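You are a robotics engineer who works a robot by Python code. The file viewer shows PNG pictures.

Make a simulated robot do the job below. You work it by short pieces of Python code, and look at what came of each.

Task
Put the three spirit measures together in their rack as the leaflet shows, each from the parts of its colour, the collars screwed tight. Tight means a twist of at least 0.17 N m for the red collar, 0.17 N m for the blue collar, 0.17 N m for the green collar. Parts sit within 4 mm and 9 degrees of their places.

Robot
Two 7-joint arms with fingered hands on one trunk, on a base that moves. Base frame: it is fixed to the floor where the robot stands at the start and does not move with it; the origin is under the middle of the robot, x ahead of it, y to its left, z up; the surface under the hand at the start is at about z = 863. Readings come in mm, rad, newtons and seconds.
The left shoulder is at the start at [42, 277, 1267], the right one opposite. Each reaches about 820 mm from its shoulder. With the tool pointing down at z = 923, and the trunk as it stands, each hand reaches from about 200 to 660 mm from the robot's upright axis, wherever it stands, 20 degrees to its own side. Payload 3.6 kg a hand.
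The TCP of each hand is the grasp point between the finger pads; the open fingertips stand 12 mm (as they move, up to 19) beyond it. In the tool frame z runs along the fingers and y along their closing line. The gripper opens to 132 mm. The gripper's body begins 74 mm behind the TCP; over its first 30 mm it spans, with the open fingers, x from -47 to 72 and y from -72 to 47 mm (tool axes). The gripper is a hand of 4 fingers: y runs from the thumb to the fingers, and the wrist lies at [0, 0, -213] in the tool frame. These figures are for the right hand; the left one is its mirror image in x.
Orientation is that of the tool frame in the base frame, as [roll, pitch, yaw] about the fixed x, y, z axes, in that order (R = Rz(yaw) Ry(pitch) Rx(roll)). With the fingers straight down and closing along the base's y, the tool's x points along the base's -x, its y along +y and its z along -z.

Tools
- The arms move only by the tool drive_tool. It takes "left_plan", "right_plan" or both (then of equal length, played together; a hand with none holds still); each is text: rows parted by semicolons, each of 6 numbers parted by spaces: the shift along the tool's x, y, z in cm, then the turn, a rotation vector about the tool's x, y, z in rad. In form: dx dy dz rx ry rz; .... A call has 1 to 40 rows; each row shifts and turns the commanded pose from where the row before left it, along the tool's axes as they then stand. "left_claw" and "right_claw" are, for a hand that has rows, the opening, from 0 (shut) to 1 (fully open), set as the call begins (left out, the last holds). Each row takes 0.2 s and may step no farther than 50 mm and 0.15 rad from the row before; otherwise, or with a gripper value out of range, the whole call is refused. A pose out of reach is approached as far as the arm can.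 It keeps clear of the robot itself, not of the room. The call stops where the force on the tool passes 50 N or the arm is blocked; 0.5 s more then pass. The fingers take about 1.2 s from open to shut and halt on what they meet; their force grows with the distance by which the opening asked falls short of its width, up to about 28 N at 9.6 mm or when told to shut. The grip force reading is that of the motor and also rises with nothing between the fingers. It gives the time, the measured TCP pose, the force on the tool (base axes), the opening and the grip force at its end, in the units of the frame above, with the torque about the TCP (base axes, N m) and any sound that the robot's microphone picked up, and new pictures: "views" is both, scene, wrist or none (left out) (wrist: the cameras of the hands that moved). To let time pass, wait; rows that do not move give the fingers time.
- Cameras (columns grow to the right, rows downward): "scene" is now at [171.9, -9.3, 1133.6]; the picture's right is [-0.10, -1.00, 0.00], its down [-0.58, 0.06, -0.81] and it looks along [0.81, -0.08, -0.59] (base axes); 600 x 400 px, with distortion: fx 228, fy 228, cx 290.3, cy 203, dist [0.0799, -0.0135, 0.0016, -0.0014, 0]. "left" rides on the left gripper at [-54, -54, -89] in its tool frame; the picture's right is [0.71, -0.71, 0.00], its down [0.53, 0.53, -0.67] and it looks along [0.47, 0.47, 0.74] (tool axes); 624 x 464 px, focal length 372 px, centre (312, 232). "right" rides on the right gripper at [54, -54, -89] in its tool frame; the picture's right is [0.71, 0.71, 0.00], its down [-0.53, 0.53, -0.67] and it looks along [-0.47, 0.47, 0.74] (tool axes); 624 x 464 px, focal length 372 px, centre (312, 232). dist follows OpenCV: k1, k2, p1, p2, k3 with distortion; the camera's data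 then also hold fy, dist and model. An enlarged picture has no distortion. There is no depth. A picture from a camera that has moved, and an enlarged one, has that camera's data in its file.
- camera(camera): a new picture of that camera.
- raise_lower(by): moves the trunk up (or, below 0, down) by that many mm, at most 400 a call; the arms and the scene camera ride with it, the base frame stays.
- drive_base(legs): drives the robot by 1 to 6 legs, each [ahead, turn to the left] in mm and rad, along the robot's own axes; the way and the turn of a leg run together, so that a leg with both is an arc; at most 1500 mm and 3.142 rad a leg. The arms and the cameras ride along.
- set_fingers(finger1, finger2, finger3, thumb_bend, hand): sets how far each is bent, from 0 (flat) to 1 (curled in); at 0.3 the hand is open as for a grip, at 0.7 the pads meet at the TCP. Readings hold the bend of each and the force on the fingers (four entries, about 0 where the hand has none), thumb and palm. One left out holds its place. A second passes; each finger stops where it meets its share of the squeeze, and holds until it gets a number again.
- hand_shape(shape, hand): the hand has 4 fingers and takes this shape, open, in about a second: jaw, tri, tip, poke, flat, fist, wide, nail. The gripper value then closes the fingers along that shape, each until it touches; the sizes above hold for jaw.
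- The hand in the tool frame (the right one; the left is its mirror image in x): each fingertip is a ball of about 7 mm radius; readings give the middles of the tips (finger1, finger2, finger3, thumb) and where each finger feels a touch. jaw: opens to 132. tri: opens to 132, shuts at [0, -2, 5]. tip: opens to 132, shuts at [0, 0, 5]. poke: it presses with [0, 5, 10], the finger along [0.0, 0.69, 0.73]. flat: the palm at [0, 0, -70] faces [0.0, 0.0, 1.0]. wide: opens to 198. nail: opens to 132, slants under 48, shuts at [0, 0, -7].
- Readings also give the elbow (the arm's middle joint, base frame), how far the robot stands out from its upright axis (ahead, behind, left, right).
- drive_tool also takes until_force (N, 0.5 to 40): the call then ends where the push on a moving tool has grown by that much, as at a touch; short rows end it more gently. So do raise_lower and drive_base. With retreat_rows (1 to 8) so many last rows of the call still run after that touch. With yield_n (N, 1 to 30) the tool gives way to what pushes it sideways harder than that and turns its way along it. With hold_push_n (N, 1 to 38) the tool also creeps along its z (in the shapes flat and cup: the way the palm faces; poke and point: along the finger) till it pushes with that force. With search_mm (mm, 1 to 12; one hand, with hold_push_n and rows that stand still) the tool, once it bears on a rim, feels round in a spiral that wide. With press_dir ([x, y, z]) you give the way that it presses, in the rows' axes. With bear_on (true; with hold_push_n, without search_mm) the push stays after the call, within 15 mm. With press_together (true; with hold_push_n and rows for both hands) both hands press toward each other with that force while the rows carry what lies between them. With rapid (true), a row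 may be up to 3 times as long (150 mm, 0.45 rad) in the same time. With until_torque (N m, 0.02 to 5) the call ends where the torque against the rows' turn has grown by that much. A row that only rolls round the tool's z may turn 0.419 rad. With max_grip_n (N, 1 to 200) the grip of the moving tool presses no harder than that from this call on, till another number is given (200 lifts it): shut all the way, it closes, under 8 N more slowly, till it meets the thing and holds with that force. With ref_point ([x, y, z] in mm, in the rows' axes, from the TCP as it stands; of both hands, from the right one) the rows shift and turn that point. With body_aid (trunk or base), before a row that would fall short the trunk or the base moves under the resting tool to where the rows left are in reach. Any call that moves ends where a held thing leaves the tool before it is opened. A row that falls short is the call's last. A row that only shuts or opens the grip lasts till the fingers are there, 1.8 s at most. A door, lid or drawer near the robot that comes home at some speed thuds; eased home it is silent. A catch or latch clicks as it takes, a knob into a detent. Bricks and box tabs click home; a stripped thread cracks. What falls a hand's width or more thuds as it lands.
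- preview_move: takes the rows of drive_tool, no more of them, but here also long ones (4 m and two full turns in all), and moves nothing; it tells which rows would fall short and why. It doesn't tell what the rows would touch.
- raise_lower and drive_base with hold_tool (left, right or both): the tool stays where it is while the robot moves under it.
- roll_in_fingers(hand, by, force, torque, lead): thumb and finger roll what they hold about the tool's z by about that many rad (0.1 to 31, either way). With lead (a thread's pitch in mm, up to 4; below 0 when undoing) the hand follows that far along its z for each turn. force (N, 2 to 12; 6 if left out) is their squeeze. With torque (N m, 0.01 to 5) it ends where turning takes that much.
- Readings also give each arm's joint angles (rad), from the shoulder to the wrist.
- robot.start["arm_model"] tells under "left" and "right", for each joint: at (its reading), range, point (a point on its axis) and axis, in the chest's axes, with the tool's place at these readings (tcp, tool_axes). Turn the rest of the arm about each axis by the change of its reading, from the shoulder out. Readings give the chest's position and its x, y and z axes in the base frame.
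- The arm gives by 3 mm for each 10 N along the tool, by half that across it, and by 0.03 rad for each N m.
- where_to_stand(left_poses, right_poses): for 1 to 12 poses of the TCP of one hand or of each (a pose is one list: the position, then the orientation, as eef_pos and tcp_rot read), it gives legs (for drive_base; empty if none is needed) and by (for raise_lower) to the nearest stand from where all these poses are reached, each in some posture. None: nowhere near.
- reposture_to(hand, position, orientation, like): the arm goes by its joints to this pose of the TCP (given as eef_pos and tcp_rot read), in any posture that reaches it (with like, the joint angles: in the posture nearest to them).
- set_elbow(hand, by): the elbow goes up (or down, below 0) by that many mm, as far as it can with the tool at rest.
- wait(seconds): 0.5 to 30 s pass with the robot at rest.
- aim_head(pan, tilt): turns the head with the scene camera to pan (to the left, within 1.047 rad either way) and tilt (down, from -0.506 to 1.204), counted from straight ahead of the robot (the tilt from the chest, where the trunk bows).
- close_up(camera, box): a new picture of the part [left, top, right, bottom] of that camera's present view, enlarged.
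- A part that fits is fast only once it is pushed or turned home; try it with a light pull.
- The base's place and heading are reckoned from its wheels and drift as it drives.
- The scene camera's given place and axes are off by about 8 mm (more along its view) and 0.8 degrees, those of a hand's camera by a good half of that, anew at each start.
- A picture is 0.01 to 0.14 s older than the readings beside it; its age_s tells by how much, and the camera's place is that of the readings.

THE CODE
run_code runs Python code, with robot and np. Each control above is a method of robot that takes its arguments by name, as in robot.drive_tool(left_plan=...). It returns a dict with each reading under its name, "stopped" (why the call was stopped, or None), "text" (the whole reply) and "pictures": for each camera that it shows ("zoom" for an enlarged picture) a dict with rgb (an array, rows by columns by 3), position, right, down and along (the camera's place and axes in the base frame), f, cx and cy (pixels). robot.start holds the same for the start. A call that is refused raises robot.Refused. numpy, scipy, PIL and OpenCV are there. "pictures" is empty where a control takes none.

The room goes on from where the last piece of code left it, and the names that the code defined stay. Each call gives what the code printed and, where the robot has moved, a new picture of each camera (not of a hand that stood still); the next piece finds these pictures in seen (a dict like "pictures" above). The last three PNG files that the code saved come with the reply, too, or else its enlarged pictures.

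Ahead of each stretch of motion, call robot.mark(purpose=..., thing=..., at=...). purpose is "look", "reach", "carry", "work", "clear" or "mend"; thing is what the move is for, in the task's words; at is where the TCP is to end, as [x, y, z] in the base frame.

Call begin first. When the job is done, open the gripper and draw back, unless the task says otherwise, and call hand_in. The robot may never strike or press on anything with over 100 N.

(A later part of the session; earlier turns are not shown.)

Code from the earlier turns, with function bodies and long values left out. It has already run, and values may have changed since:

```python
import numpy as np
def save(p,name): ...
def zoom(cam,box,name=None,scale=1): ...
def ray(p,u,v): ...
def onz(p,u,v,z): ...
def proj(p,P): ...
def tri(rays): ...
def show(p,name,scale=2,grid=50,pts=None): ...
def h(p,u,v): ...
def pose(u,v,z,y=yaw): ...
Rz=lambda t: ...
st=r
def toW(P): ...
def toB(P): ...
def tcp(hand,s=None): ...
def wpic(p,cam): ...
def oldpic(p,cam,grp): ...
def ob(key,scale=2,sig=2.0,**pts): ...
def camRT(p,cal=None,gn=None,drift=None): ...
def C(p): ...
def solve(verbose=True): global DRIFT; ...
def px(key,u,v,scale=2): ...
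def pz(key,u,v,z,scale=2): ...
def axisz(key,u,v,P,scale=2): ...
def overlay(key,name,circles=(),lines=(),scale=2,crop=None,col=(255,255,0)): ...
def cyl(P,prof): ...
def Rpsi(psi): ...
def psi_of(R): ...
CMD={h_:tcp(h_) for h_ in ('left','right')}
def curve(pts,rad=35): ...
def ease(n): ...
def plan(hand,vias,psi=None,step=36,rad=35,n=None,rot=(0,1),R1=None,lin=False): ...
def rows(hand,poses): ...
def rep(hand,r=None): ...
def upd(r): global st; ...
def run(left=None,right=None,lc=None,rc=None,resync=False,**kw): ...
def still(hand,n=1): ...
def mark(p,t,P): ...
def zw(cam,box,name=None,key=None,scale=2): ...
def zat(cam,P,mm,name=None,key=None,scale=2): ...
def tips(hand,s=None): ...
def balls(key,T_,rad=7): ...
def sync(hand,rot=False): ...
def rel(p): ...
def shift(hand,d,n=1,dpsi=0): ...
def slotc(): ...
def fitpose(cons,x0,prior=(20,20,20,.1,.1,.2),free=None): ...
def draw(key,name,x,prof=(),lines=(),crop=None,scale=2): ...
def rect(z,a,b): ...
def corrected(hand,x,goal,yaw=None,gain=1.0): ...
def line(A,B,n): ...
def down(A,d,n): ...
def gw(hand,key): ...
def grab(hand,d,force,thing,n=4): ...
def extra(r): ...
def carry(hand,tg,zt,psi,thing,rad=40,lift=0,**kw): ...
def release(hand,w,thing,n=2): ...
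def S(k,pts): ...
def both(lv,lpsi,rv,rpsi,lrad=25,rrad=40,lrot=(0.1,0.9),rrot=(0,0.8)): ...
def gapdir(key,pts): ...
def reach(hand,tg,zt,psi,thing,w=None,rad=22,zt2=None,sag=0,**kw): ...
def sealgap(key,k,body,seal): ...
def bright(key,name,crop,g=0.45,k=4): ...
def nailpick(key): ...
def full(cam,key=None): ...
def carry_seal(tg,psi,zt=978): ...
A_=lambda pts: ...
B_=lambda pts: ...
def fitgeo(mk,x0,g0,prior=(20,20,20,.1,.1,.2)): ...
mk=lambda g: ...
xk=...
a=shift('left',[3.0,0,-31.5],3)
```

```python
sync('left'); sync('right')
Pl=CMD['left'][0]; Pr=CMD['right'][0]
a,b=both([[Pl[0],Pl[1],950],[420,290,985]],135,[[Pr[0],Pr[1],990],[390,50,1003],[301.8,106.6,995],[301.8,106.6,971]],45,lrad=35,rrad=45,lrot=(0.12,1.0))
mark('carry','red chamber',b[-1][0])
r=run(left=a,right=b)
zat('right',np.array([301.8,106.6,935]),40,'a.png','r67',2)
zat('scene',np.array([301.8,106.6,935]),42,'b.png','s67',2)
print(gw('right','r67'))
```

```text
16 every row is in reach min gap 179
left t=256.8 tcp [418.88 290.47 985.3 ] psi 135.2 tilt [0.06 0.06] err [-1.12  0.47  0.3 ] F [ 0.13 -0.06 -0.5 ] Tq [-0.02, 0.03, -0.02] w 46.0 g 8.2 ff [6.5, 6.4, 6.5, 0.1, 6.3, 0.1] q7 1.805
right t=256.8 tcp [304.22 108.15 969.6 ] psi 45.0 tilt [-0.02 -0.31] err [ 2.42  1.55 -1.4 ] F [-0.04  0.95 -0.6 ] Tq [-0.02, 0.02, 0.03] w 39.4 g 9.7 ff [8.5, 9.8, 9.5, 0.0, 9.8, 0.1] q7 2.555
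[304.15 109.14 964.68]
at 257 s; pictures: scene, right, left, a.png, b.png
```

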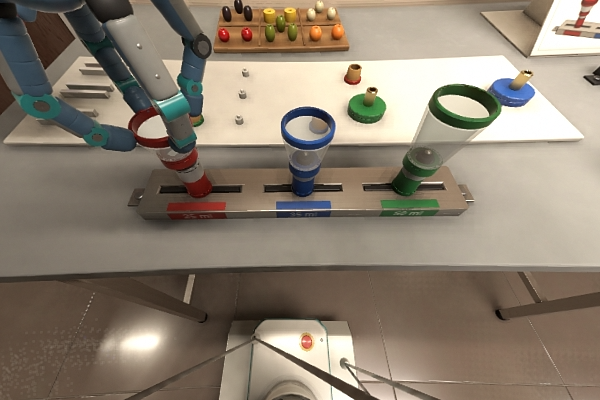

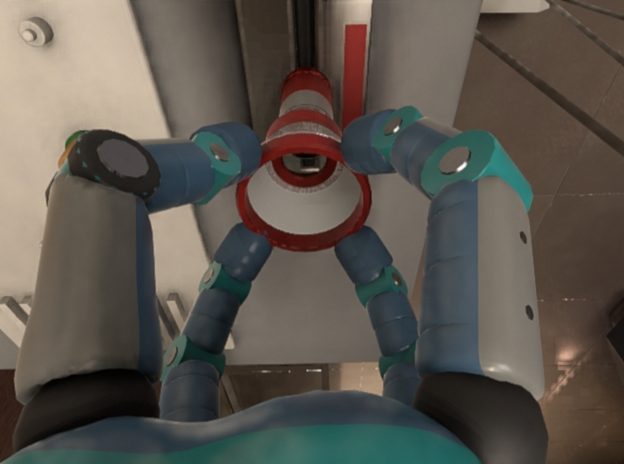

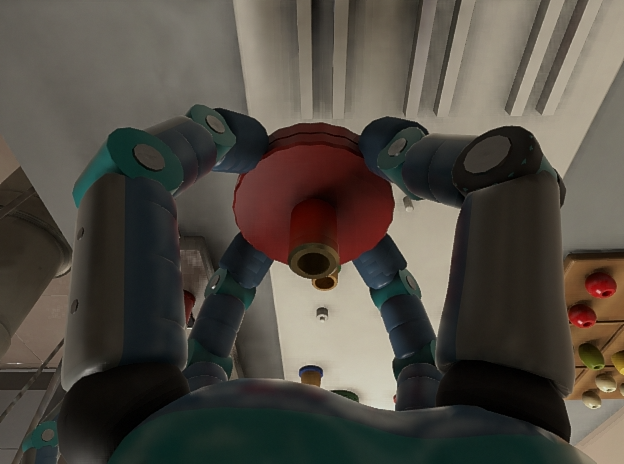

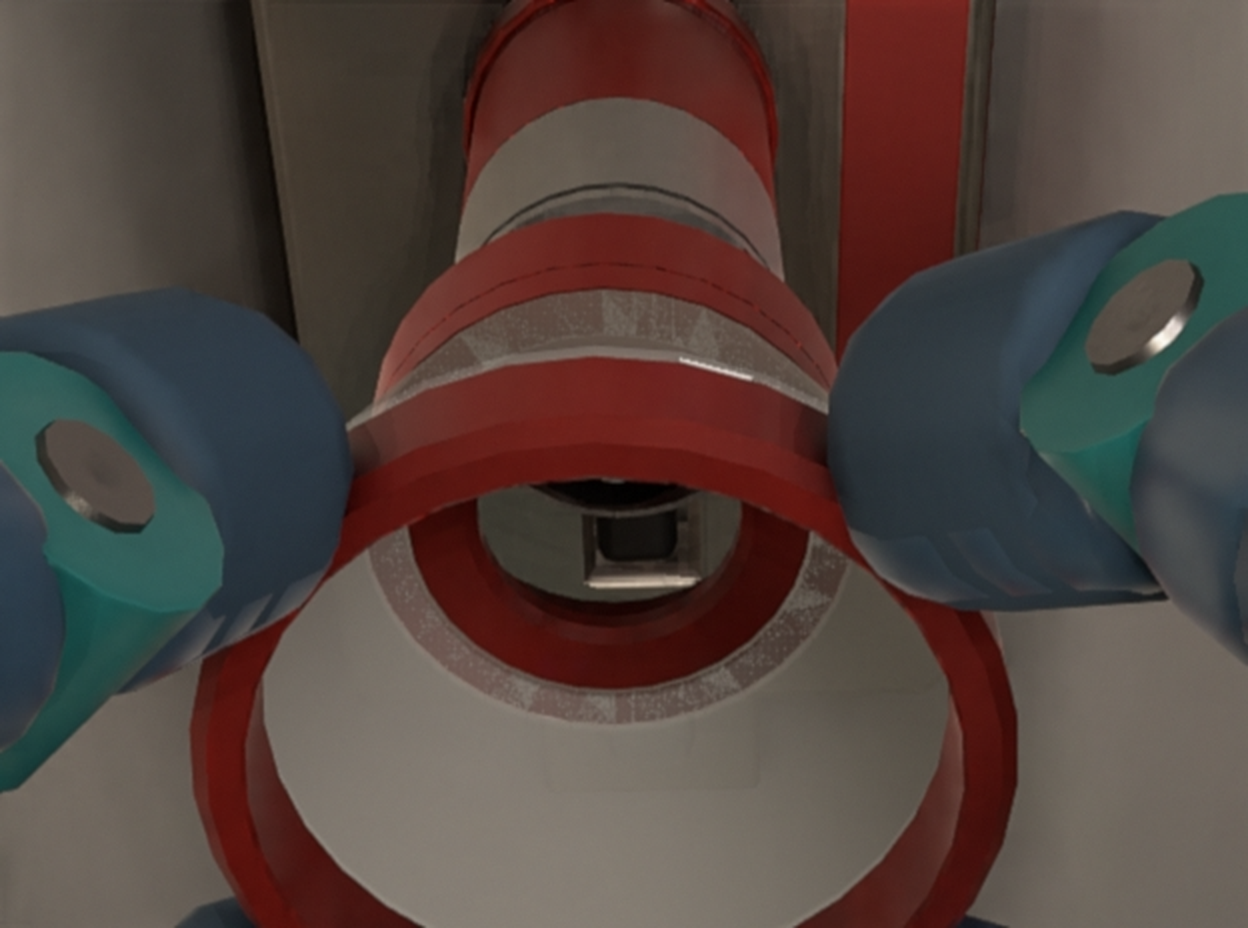

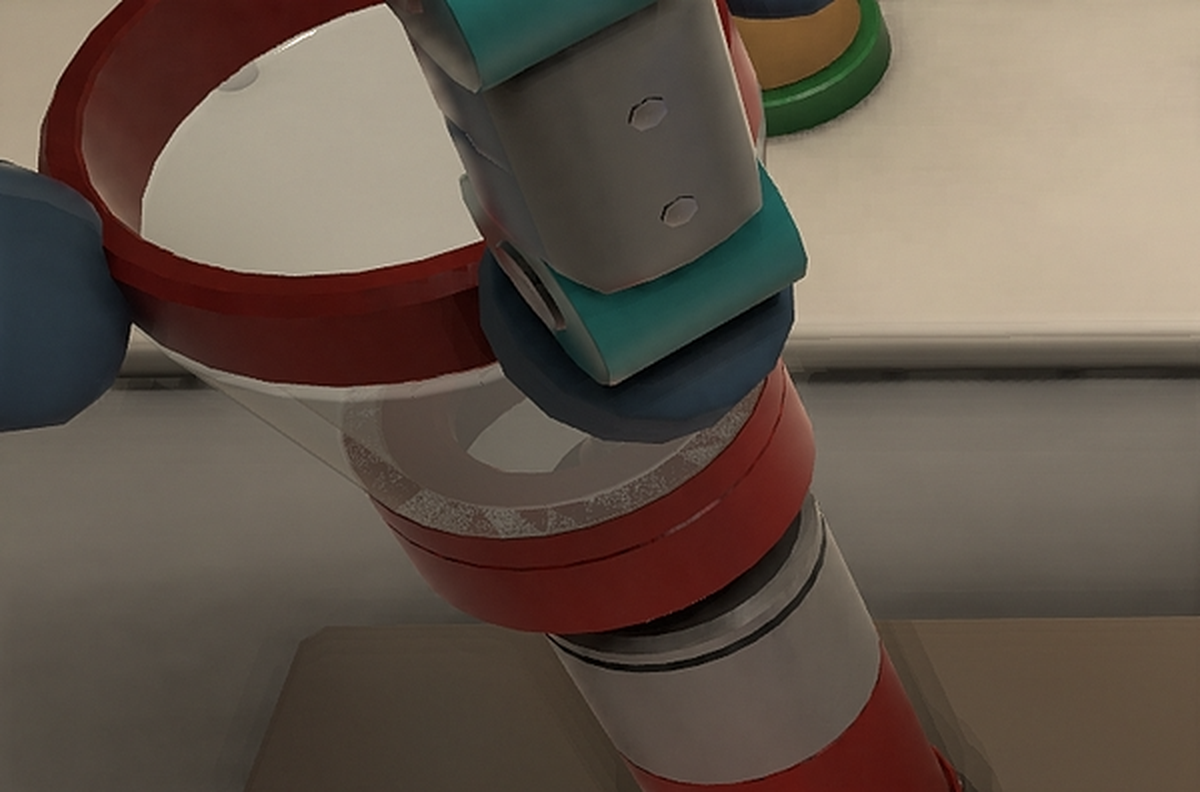

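```python
xc,g=fitgeo(lambda g:[('r67','c',(0,15.9),[(615,213),(500,238),(730,243)]),('r67','c',(10.8,15.9),[(610,289),(480,322),(740,322),(610,724),(440,660),(790,655)]),
  ('s67','c',(10.8,15.9),[(343,425),(400,513),(510,537),(650,505),(740,432)]),('s67','c',(0,15.9),[(460,610),(560,633),(680,607),(780,538),(815,465)]),
  ('r67','c',(g[0]-1,22.4),[(610,418),(190,745),(1018,745)]),('s67','c',(g[0]-1,22.4),[(40,150),(180,300),(320,313),(450,295)]),('s67','c',(g[0]-7.3,22.4),[(200,365),(330,387),(470,370)])],[304,109,926,0,0,0],np.array([39.5]))
xt=fitpose([('r67','c',(-1.5,12),[(615,185),(510,218),(730,224)]),('r67','c',(-16.7,12),[(620,97),(510,138),(730,140)]),
  ('s67','c',(-1.5,12),[(570,655),(650,670),(760,633),(822,550)]),('s67','c',(-16.7,12),[(640,772),(710,785),(820,752),(880,670)])],[302,107,919,0,0,0],prior=(20,20,1,.02,.02,.1))
```

```text
pose [303.18 109.71 924.8 ] deg [ 0.29 -0.5 ] geo [39.94] res [-0.36 -0.47 -0.15 -0.51 -0.62 -0.29  0.63  0.17  0.6  -0.81 -0.38 -0.03  0.47  0.57 -0.14  0.04  0.15  0.53  0.7  -0.78  0.6   0.51 -0.72 -0.27 -0.1   0.38
 -0.07 -0.01  0.16]
pose [302.54 107.53 917.64] deg [-0.05  0.21  0.26] res mm [-0.41 -0.28 -0.19 -0.27 -0.24 -0.12 -0.21 -0.    0.18  0.43 -0.05 -0.07  0.31  0.56]
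at 257 s; pictures: none, as the robot has not moved
```

```python
A=shift('right',[-0.7,-2.1,-2.5])[0]
pl_=[A]+down(A,18,5)
mark('carry','red chamber',pl_[-1][0])
r=run(right=pl_,until_force=5)
zat('scene',np.array([302,107,925]),42,'b.png','s68',1.5)
print(gw('right',[full('right','r68'),'r68'][1]))
```

```text
> heard: snap
right t=258.6 tcp [301.66 105.57 956.2 ] psi 45.0 tilt [ 0.06 -0.23] err [0.56 1.07 5.7 ] F [-0.88 -0.23  0.4 ] Tq [-0.02, 0.0, -0.01] w 39.4 g 13.9 ff [12.3, 13.0, 12.9, 0.1, 13.5, 0.0] q7 2.559
STOPPED: stopped in row 6 (right hand): the force on the tool changed by as much as was asked; the commanded pose now lies on the row's line, as far along as the tool got
[301.1  105.66 949.35]
at 259 s; pictures: scene, right, b.png
```

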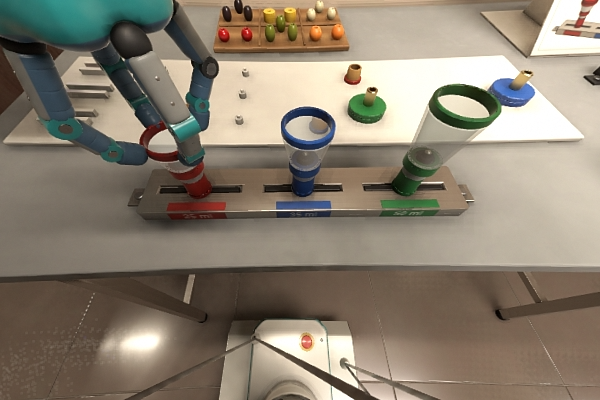

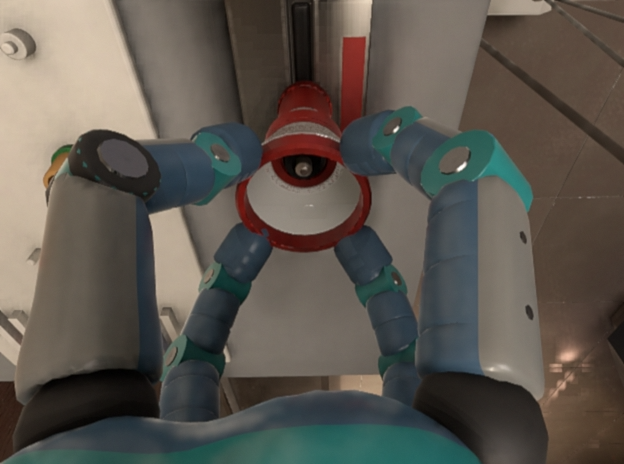

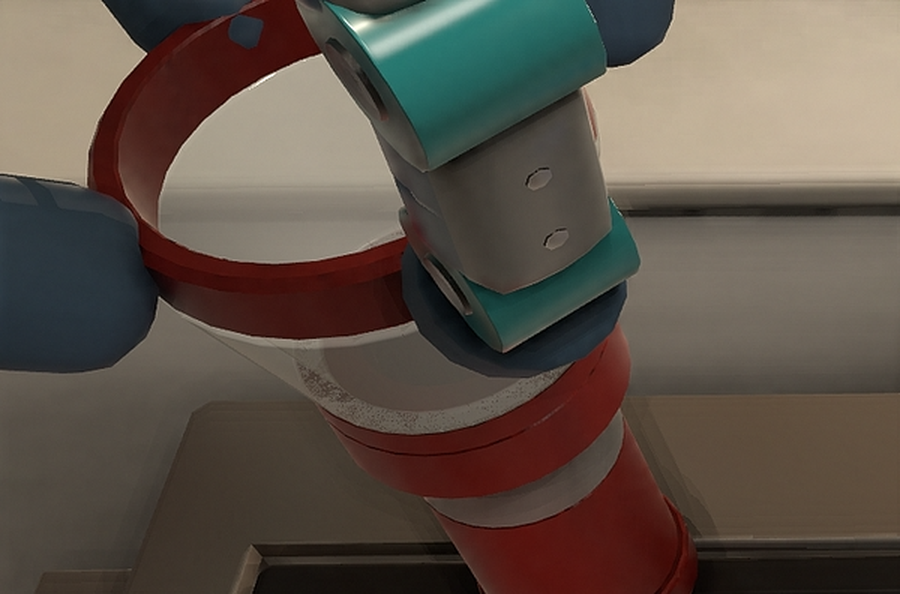

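```python
r=release('right',70,'red chamber')
sync('right',rot=True); sync('left')
Pl=CMD['left'][0]; Pr=CMD['right'][0]
b=plan('right',[[Pr[0],Pr[1],1000],[405,20,1000],[451.5,-107.5,975],[451.5,-107.5,914]],psi=135,rad=30,rot=(0.15,0.9))
n=len(b); a=plan('left',[[302,106.8,992],[302,106.8,972]],psi=135,rad=18,n=n-3)
a=still('left',3)+a
print(n,'gap',[int(np.linalg.norm((p[0]-q[0])[:2])) for p,q in zip(a,b)])
pv=robot.preview_move(left_plan=rows('left',a),right_plan=rows('right',b))['text']; print(pv)
assert 'every row is in reach' in pv
mark('carry','red collar',a[-1][0])
r=run(left=a,right=b)
zat('left',np.array([302,106.8,955]),44,'a.png','l69',2)
zat('scene',np.array([302,106.8,955]),50,'b.png','s69',2)
print(gw('left','l69'))
```

```text
right t=260.2 tcp [302.12 104.36 955.4 ] psi 45.0 tilt [-0.1  -0.23] err [ 0.46 -1.22 -0.8 ] F [ 0.1  -0.82 -0.7 ] Tq [0.0, 0.0, 0.0] w 69.6 g 0.0 ff [0.1, 0.0, 0.0, 0.0, 0.1, 0.1] q7 2.56
17 gap [218, 218, 220, 219, 215, 207, 204, 207, 214, 224, 236, 248, 261, 268, 263, 261, 261]
every row is in reach
left fingertips at the last pose, as now bent (base frame): [[573.0, 151.0, 968.0], [558.0, 114.0, 968.0], [596.0, 99.0, 968.0], [610.0, 137.0, 968.0]]
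right fingertips at the last pose, as now bent (base frame): [[664.0, -165.0, 909.0], [610.0, -144.0, 909.0], [631.0, -90.0, 909.0], [685.0, -111.0, 909.0]]
left t=264.2 tcp [301.7  107.73 974.7 ] psi 135.1 tilt [-0.1  -0.02] err [-0.3   0.93  2.7 ] F [0.5  0.94 0.4 ] Tq [0.02, 0.01, 0.01] w 44.2 g 8.3 ff [7.3, 5.6, 5.9, 0.0, 6.3, 0.0] q7 2.538
right t=264.2 tcp [ 450.36 -106.08  913.  ] psi 135.0 tilt [-0.06  0.02] err [-1.14  1.42 -1.  ] F [-1.01  0.69 -0.8 ] Tq [-0.02, -0.01, 0.0] w 69.6 g 0.2 ff [0.0, 0.0, 0.0, 0.0, 0.0, 0.0] q7 0.471
[299.81 106.17 969.61]
at 264 s; pictures: scene, right, left, a.png, b.png
```

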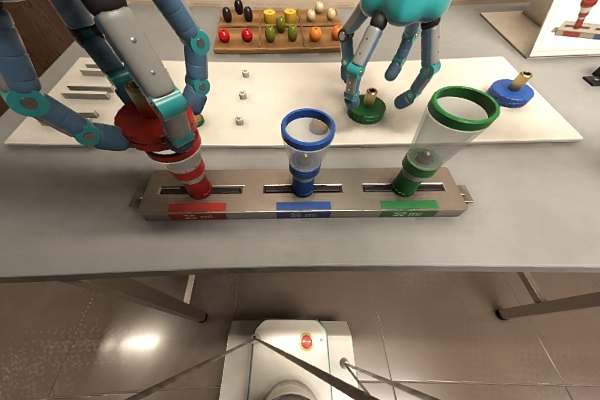

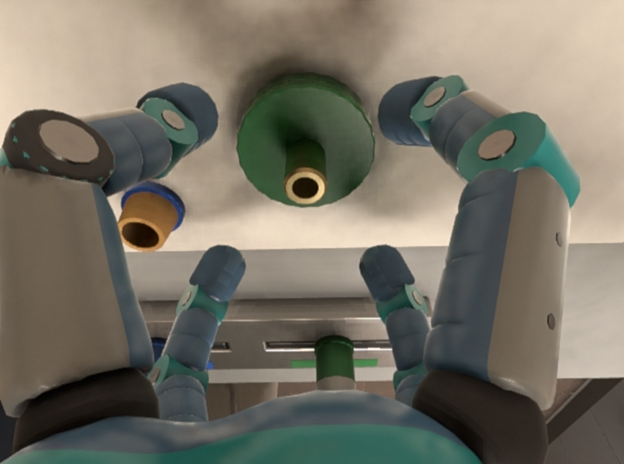

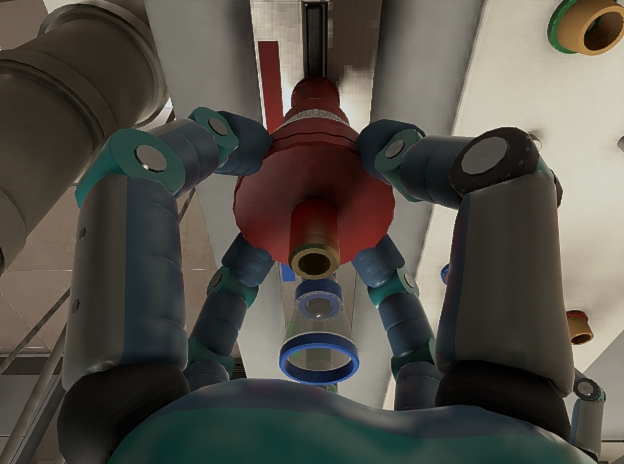

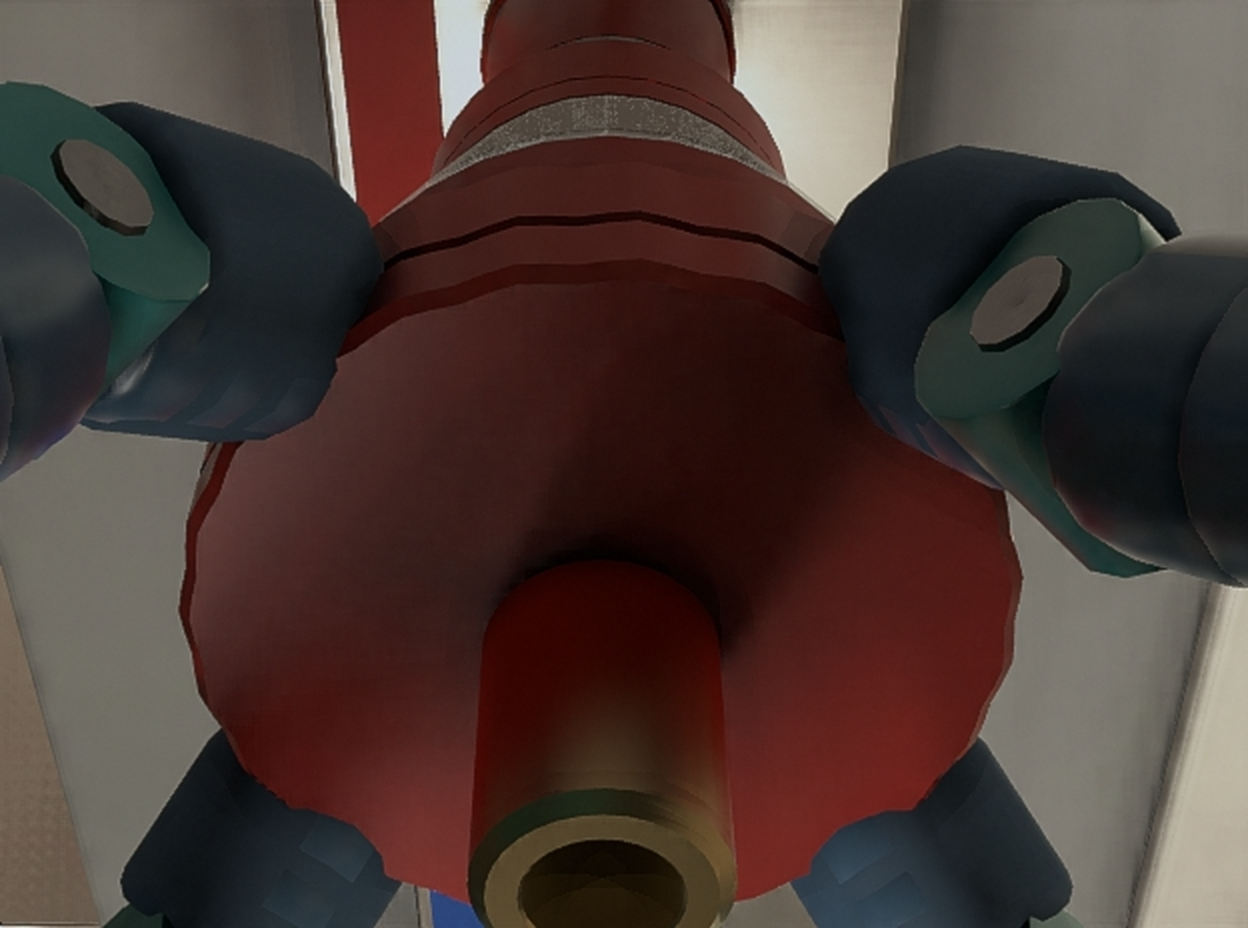

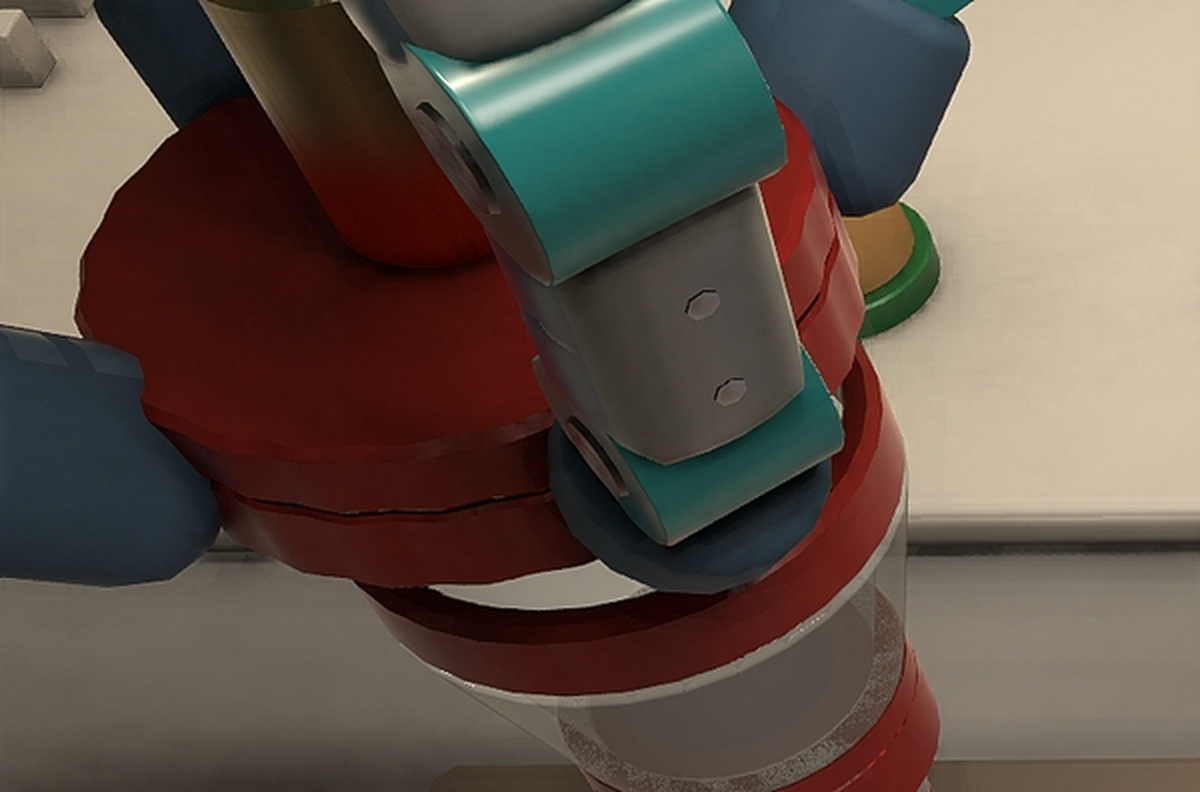

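```python
print(st['left_touch'],st['left_fingertips'],st['left_bend'])
xk,g=fitgeo(lambda g:[('l69','c',(12,g[0]),[(180,605),(1022,578),(610,263),(400,305),(800,308)]),('l69','c',(0,g[0]),[(610,163),(490,178),(720,180)]),('l69','c',(34.5,6.2),[(600,815),(484,890),(722,895)]),
  ('s69','c',(12,g[0]),[(78,320),(100,225),(330,460),(470,445),(825,190)]),('s69','c',(0,g[0]),[(300,572),(420,586),(540,572),(860,335)])],[300,106,960,0,0,0],np.array([26.3]))
xt,g=fitgeo(lambda g:[('l69','c',(-7.3,22.4),[(610,136),(500,152),(720,152)]),('l69','c',(-39.8,15.9),[(610,42),(500,76),(720,78)]),('l69','c',(-29,15.9),[(610,95),(500,124),(720,126)]),
  ('s69','c',(-7.3,22.4),[(450,675),(570,696),(700,672),(820,605),(900,500)]),('s69','c',(-1,22.4),[(420,625),(540,651),(700,620),(870,470)]),('s69','c',(-29,15.9),[(560,710),(905,640),(820,765)])],[302,106.8,951,0,0,0],np.array([0.]))
```

```text
[[-25.5, 0.1, 5.8], [-0.3, 25.5, 5.4], [26.0, -0.5, 4.3], [0.1, -26.1, 3.4]] [[-28.5, 0.6, 5.2], [-0.5, 28.3, 4.9], [27.8, 0.5, 5.8], [-0.2, -26.7, 4.8]] [0.58, 0.57, 0.57, 0.57]
pose [299.77 107.43 962.23] deg [2.19 0.77] geo [26.05] res [-0.39  0.78 -0.04 -0.36 -0.29 -0.47 -0.73 -0.46  0.5  -0.02  0.77  0.89 -0.1   0.58 -0.06  0.01  1.06  0.47  0.   -0.63]
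pose [299.29 105.05 954.4 ] deg [ 0.02 -3.31] geo [0.] res [-0.02 -0.54  0.72 -0.24 -0.15 -0.36 -0.08 -0.19  0.2   0.2  -0.18 -0.36 -0.38  0.01 -0.01  0.33  0.54  0.36  0.26 -0.52  0.2 ]
at 264 s; pictures: none, as the robot has not moved
```

```python
pr=(20,20,.01,.002,.002,.1)
k1=fitpose([('l69','c',(12,26.2),[(180,605),(1022,578),(610,263),(400,305),(800,308)]),('l69','c',(0,26.2),[(610,163),(490,178),(720,180)]),('l69','c',(34.5,6.2),[(600,815),(484,890),(722,895)])],[300,106,960.5,0,0,0],prior=(20,20,2,.05,.05,.1))
k2=fitpose([('s69','c',(12,26.2),[(78,320),(100,225),(330,460),(470,445),(825,190)]),('s69','c',(0,26.2),[(300,572),(420,586),(540,572),(860,335)])],[300,106,961,0,0,0],prior=pr)
t1=fitpose([('l69','c',(-7.3,22.4),[(610,136),(500,152),(720,152)]),('l69','c',(-39.8,15.9),[(610,42),(500,76),(720,78)]),('l69','c',(-29,15.9),[(610,95),(500,124),(720,126)])],[302,106.8,951,0,0,0],prior=pr)
t2=fitpose([('s69','c',(-7.3,22.4),[(450,675),(570,696),(700,672),(820,605),(900,500)]),('s69','c',(-1,22.4),[(420,625),(540,651),(700,620),(870,470)]),('s69','c',(-29,15.9),[(560,710),(905,640),(820,765)])],[302,106.8,951,0,0,0],prior=pr)
zat('scene',np.array([302,106.8,930]),75,'a.png','s69b',2)
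draw('s69b','a.png',t2,prof=[(-1,22.4),(-7.3,22.4),(-29,15.9),(-39.8,15.9),(-48.8,12),(-72,13)])
```

```text
pose [300.4  106.25 962.44] deg [-0.29  0.22  1.73] res mm [ 0.09  0.14 -0.03 -0.1  -0.39  0.16  0.04  0.04  0.18  0.3   0.37]
pose [300.84 108.55 961.  ] deg [ 0.16  0.11 -0.32] res mm [ 0.58  0.43 -0.18 -0.34  1.17  0.42 -0.   -0.17  0.08]
pose [301.1  103.51 951.  ] deg [-0.02 -0.   -0.94] res mm [-0.09  0.07  0.06 -0.09 -0.09 -0.07 -0.02  0.12  0.1 ]
pose [301.62 106.89 951.  ] deg [ 0.01 -0.09 -0.19] res mm [-0.01 -0.22 -0.36 -0.48  0.03  0.05  0.53  0.69  0.26 -0.13  0.01 -0.49]
at 264 s; pictures: a.png
```

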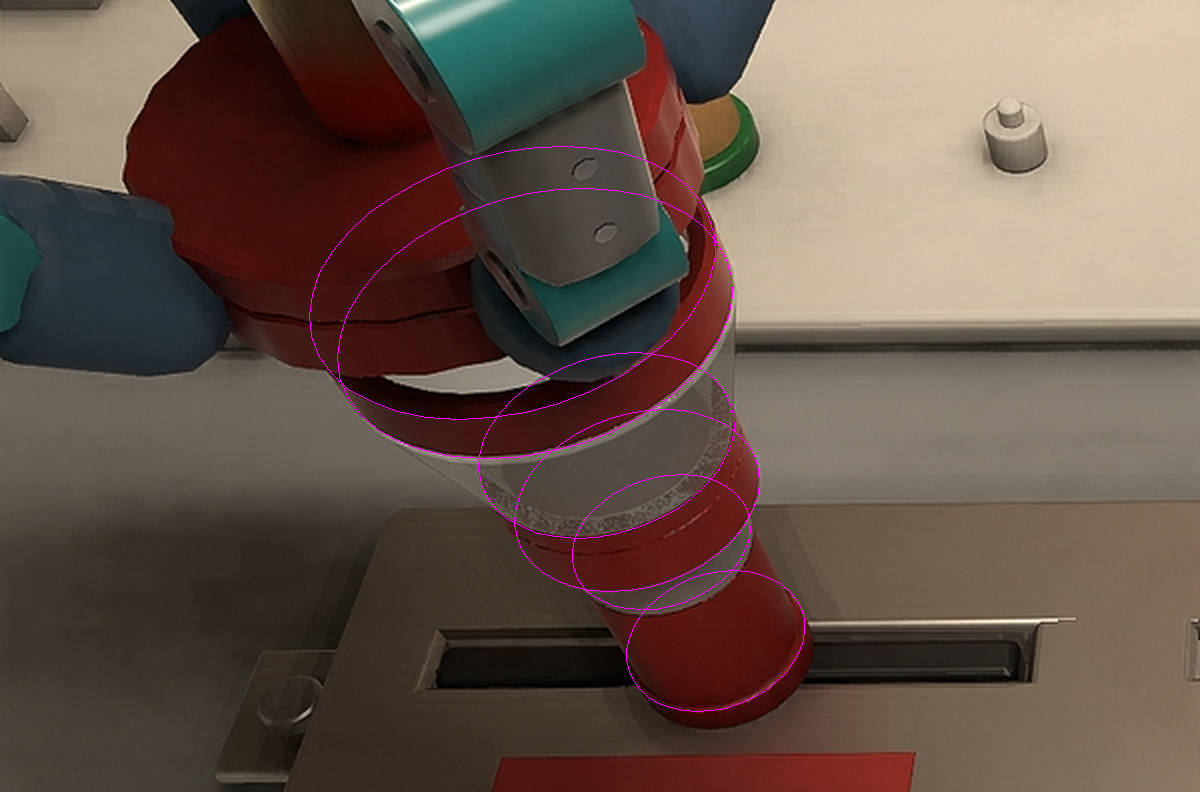

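```python
A=shift('left',[0.75,-1.8,-5])[0]
pl_=[A]+down(A,14,5)
mark('carry','red collar',pl_[-1][0])
r=run(left=pl_,until_force=3,max_grip_n=6)
print(st['left_touch'],st['left_fingertips'])
zat('left',np.array([302,106.8,950]),44,'a.png','l70',1.5)
zat('scene',np.array([302,106.8,945]),55,'b.png','s70',2)
print(gw('left','l70'))
```

```text
left t=265.6 tcp [303.   105.44 963.6 ] psi 135.1 tilt [-0.1  -0.02] err [ 0.25  0.44 10.6 ] F [ 0.16 -0.15  0.7 ] Tq [0.02, 0.02, 0.0] w 44.3 g 6.2 ff [5.3, 4.4, 4.6, 0.0, 5.3, 0.0] q7 2.529
STOPPED: stopped in row 4 (left hand): the force on the tool changed by as much as was asked; the commanded pose now lies on the row's line, as far along as the tool got
[[-26.1, -0.3, 4.4], [-0.7, 26.4, 5.1], [25.7, 0.1, 4.9], [-0.1, -26.1, 4.5]] [[-27.6, -0.2, 4.1], [-0.5, 28.3, 4.9], [27.8, 0.5, 5.8], [-0.1, -27.1, 4.7]]
[301.39 103.41 958.96]
at 266 s; pictures: scene, left, a.png, b.png
```

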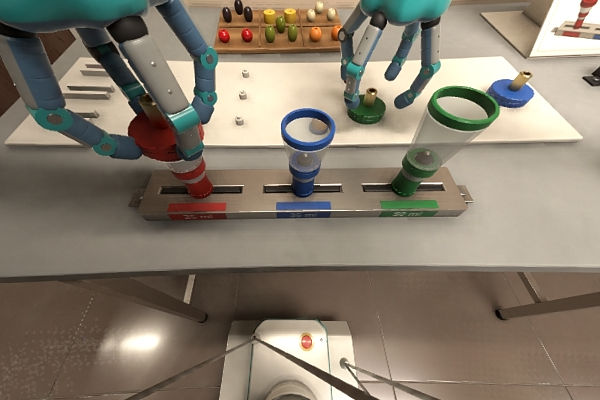

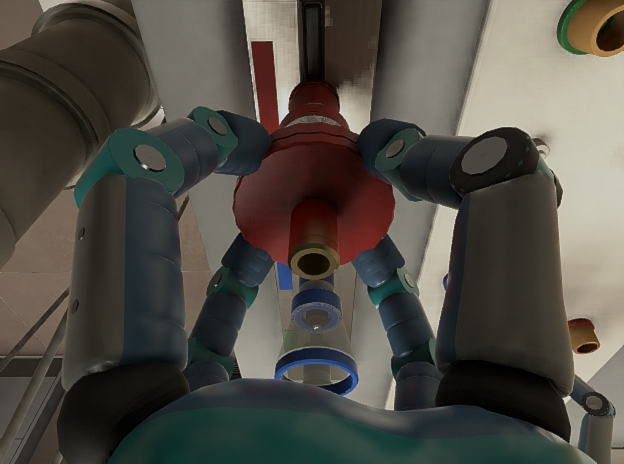

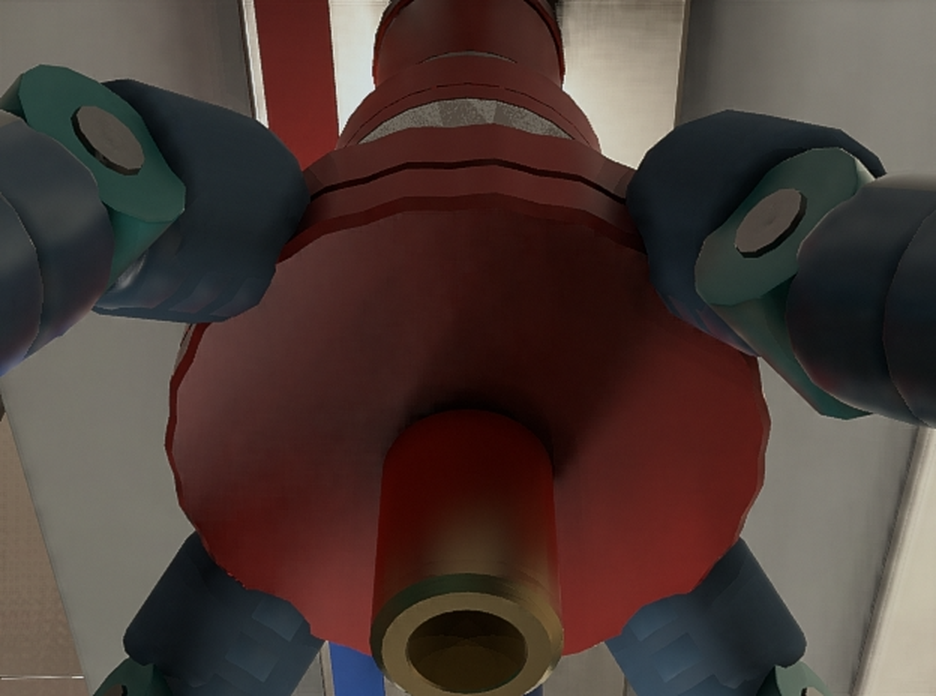

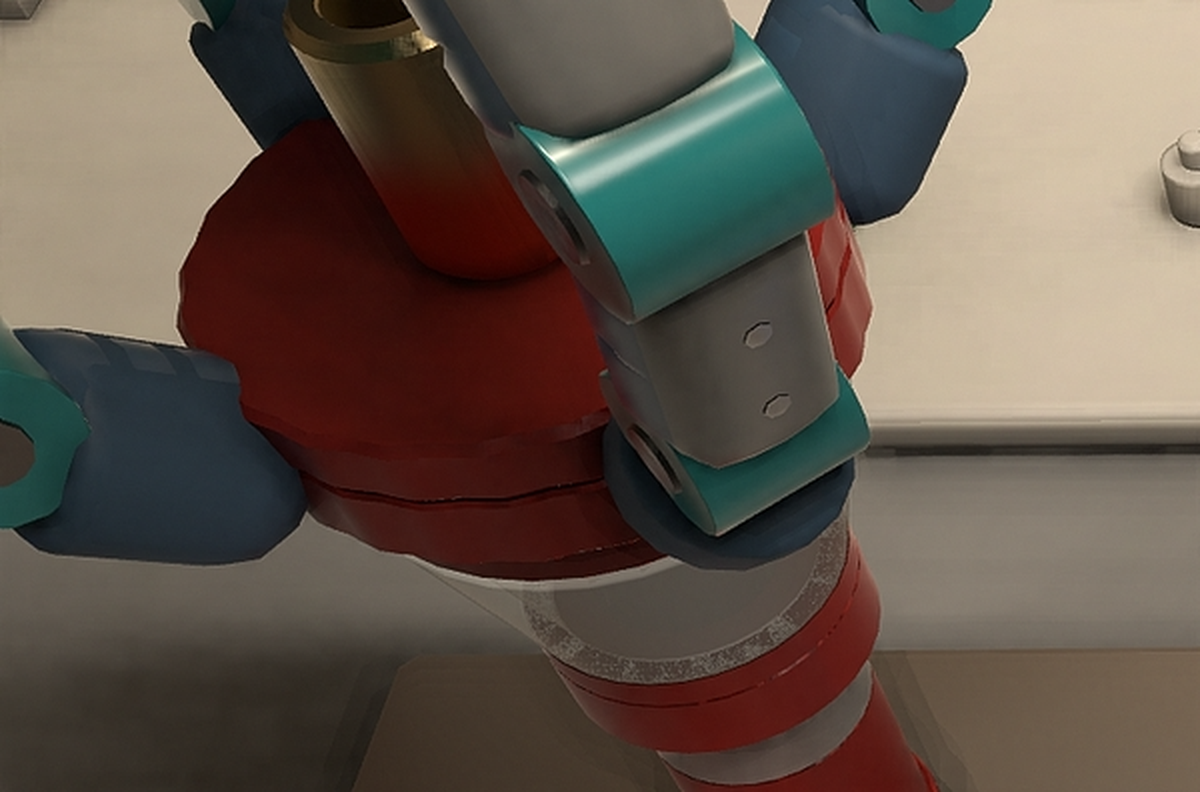

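```python
k2=fitpose([('s70','c',(12,26.2),[(178,315),(205,215),(400,452),(530,441),(262,150)]),('s70','c',(0,26.2),[(370,543),(480,565),(560,558),(872,320)])],[300,106,950.3,0,0,0],prior=pr)
t2=fitpose([('s70','c',(-7.3,22.4),[(450,570),(540,580),(660,560)]),('s70','c',(-29,15.9),[(523,600),(660,685),(780,650),(848,530)]),('s70','c',(-39.8,15.9),[(610,738),(700,752),(810,712),(880,610)])],[302,106.8,951,0,0,0],prior=pr)
k1=fitpose([('l70','c',(12,26.2),S(1.5,[(165,447),(770,425),(475,194),(320,226),(610,223)])),('l70','c',(0,26.2),S(1.5,[(475,125),(380,138),(560,139)])),('l70','c',(34.5,6.2),S(1.5,[(467,591),(383,645),(552,648)]))],[300,106,951,0,0,0],prior=(20,20,2,.05,.05,.1))
t1=fitpose([('l70','c',(-39.8,15.9),S(1.5,[(470,54),(385,80),(555,80)])),('l70','c',(-29,15.9),S(1.5,[(470,98),(390,118),(550,119)]))],[302,106.8,951,0,0,0],prior=pr)
```

```text
pose [302.92 106.85 950.3 ] deg [ 0.13 -0.02 -0.14] res mm [ 0.17  0.37 -0.31 -0.15  0.56  0.03  0.4   0.35  0.85]
pose [302.74 106.53 951.  ] deg [0.02 0.03 0.65] res mm [-0.06 -0.16  0.   -0.04  0.06  0.42  0.09  0.34 -0.11 -0.43  0.03]
pose [301.97 103.55 952.27] deg [-1.23 -0.03  0.84] res mm [ 0.06  0.05 -0.03 -0.13 -0.08  0.11 -0.01  0.01  0.09  0.21  0.19]
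pose [302.24 103.1  951.  ] deg [ 0.01 -0.    0.06] res mm [ 0.01  0.07  0.13 -0.14  0.01 -0.05]
at 266 s; pictures: none, as the robot has not moved
```

```python
def screw(hand,ang,step,thing,pre=0,post=0,**kw):
    n=max(1,int(np.ceil(abs(ang)/step-1e-6))); z='0 0 0 0 0 0'
    txt='; '.join([z]*pre+['0 0 0 0 0 %.5f'%(ang/n)]*n+[z]*post)
    q0=st[hand+'_joint angles'][6]; P0=tcp(hand)[0]
    if thing: mark('work',thing,P0)
    r=robot.drive_tool(**{hand+'_plan':txt},**kw); upd(r); CMD[hand]=tcp(hand); rep(hand)
    print('dq7 %.3f'%(r[hand+'_joint angles'][6]-q0),'dP',tcp(hand)[0]-P0,[ (k,v) for k,v in r.items() if 'mean' in k and hand in k])
    return r
r=screw('left',2.4,0.16,'red collar',pre=2,hold_push_n=4,until_torque=0.14,max_grip_n=5)
print(r['text'][-500:])
zat('scene',np.array([302,106.8,935]),65,'b.png','s71',2)
```

```text
left t=269.5 tcp [301.22 105.62 962.9 ] psi -2.7 tilt [-0.12 -0.2 ] err [0. 0. 0.] F [ 0.15 -0.69  3.5 ] Tq [-0.05, -0.01, 0.03] w 44.2 g 5.4 ff [4.3, 2.8, 3.7, 0.0, 3.7, 0.0] q7 0.166
dq7 -2.363 dP [-1.78  0.18 -0.7 ] []
 [-41.4, 0.2, 5.2], [0.3, -41.0, 5.3]]
right_joint angles: [1.269, 0.592, -1.403, 1.59, -1.773, 1.363, 0.471]
right_elbow: [449.1, -330.3, 1195.3]
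left joints allow a turn about the tool's z of: [3.142, -2.967]
trunk travel left (down, up): [-522.0, 154.0]
robot x, y, heading: [263.6, 131.4, -0.362]
stands out: [556.0, 260.0, 454.0, 428.0]
chest position: [265.2, 129.1, 1244.4]
chest axes: [[0.9344, -0.3561, -0.0078], [0.3561, 0.9344, 0.0001], [0.0072, -0.0028, 1.0]]
head pan, tilt: [0.0, 0.998]
at 269 s; pictures: scene, left, b.png
```

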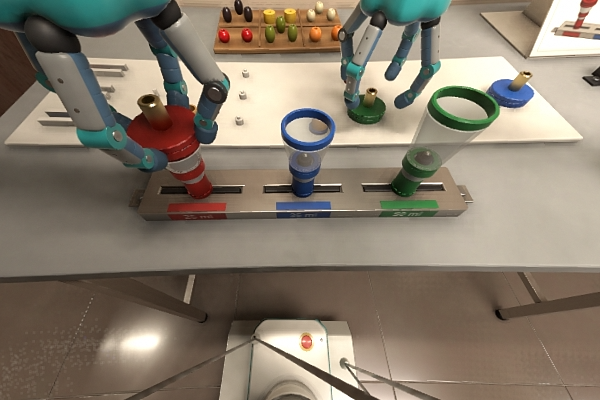

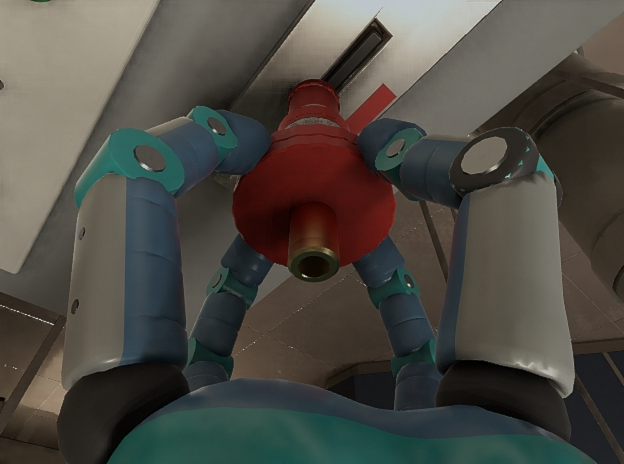

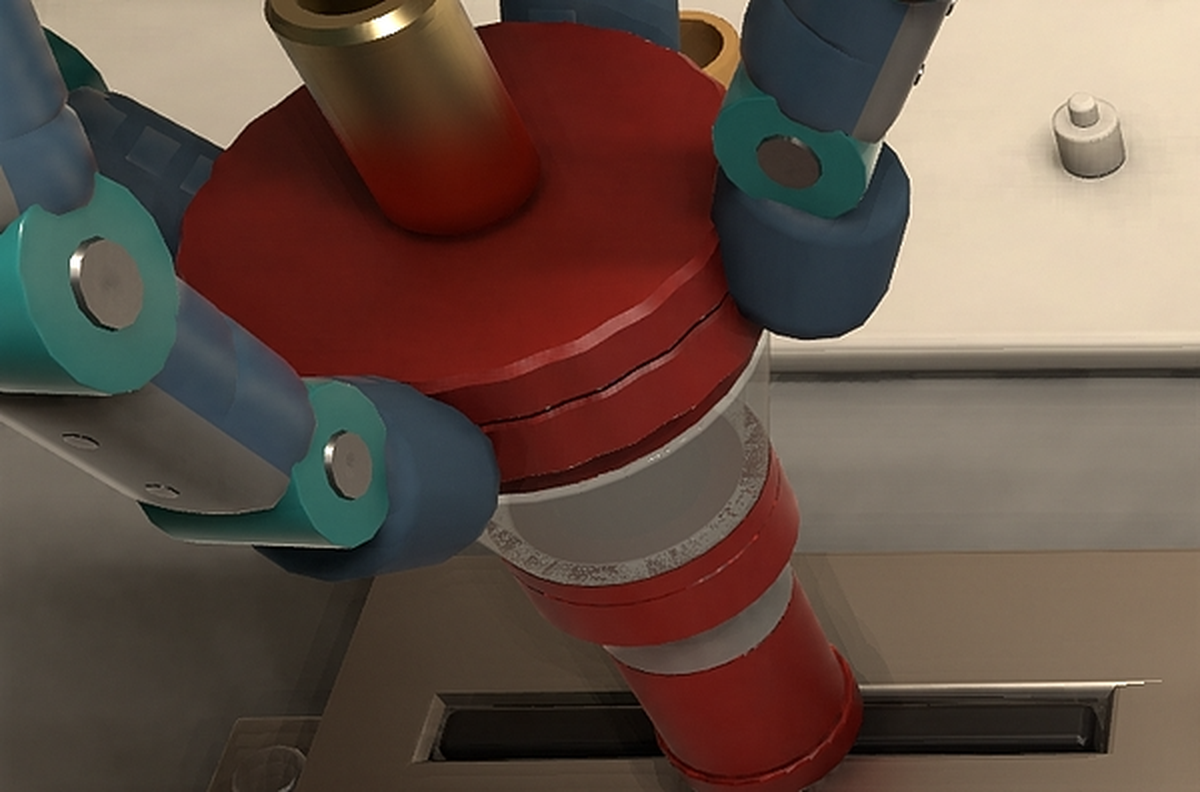

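```python
t2=fitpose([('s71','c',(-7.3,22.4),[(510,493),(620,468),(720,403)]),('s71','c',(-29,15.9),[(600,587),(520,560),(700,550),(770,450)]),('s71','c',(-39.8,15.9),[(560,625),(630,646),(730,612),(800,515)])],[302,106.8,951,0,0,0],prior=pr)
k2=fitpose([('s71','c',(12,26.2),[(178,260),(250,125),(450,392),(580,352),(690,275),(560,22),(690,62)]),('s71','c',(0,26.2),[(520,482),(620,452),(710,393)]),('s71','c',(34.5,7.2),[(330,46),(400,28)])],[t2[0],t2[1],950,0,0,0],prior=(.3,.3,5,.05,.05,.1))
k2=fitpose([('s70','c',(12,26.2),[(178,315),(205,215),(400,452),(530,441),(262,150)]),('s70','c',(0,26.2),[(370,543),(480,565),(560,558),(872,320)]),('s70','c',(34.5,7.2),[(350,62),(420,54)])],[302.74,106.53,950.3,0,0,0],prior=(.3,.3,5,.05,.05,.1))
zat('left',np.array([302,106.8,950]),44,'a.png','l71',1.5)
print(st['left_fingertips'],st['left_touch'])
```

```text
pose [302.7  107.11 951.  ] deg [ 0.   -0.05  0.84] res mm [ 0.14  0.13  0.02  0.44 -0.38 -0.32 -0.05 -0.06  0.25 -0.39  0.09]
pose [302.46 107.5  949.65] deg [-0.03 -1.72 -1.04] res mm [ 0.17  0.04 -0.18 -0.28 -0.22 -0.02  0.07  0.15  0.23  0.05  0.07  0.28]
pose [302.68 106.71 950.3 ] deg [ 2.16  0.04 -0.22] res mm [ 0.25  0.03 -0.42 -0.7   0.15  0.07  0.23 -0.01  0.46  0.57  0.33]
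[[-27.7, -0.3, 5.1], [-0.5, 28.3, 4.9], [27.8, 0.5, 5.8], [-0.1, -27.1, 4.7]] [[-26.2, 0.4, 5.0], [-0.5, 25.7, 4.7], [26.3, 0.0, 4.7], [-1.0, -25.9, 4.0]]
at 269 s; pictures: a.png
```

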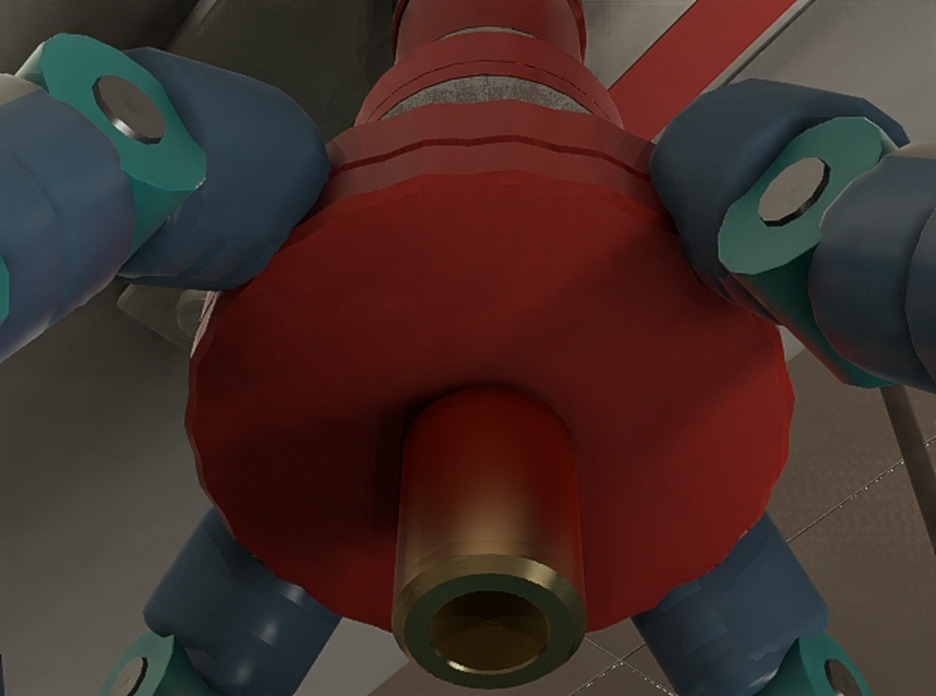

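```python
r=screw('left',2.95,0.18,'red collar',hold_push_n=5,until_torque=0.14)
print(r['text'][-200:])
zat('scene',np.array([302,106.8,935]),65,'b.png','s72',2)
```

```text
left t=273.4 tcp [301.46 104.97 961.9 ] psi -171.4 tilt [-0.23 -0.  ] err [0. 0. 0.] F [-0.8  -1.27  5.  ] Tq [0.02, 0.02, 0.02] w 45.3 g 4.9 ff [4.7, 3.5, 3.8, 0.0, 4.2, 0.0] q7 -2.749
dq7 -2.915 dP [ 0.25 -0.65 -1.  ] []

stands out: [556.0, 260.0, 443.0, 428.0]
chest position: [265.1, 129.2, 1244.4]
chest axes: [[0.9344, -0.3561, -0.0077], [0.3561, 0.9344, 0.0001], [0.0071, -0.0028, 1.0]]
head pan, tilt: [0.0, 0.998]
at 273 s; pictures: scene, left, b.png
```

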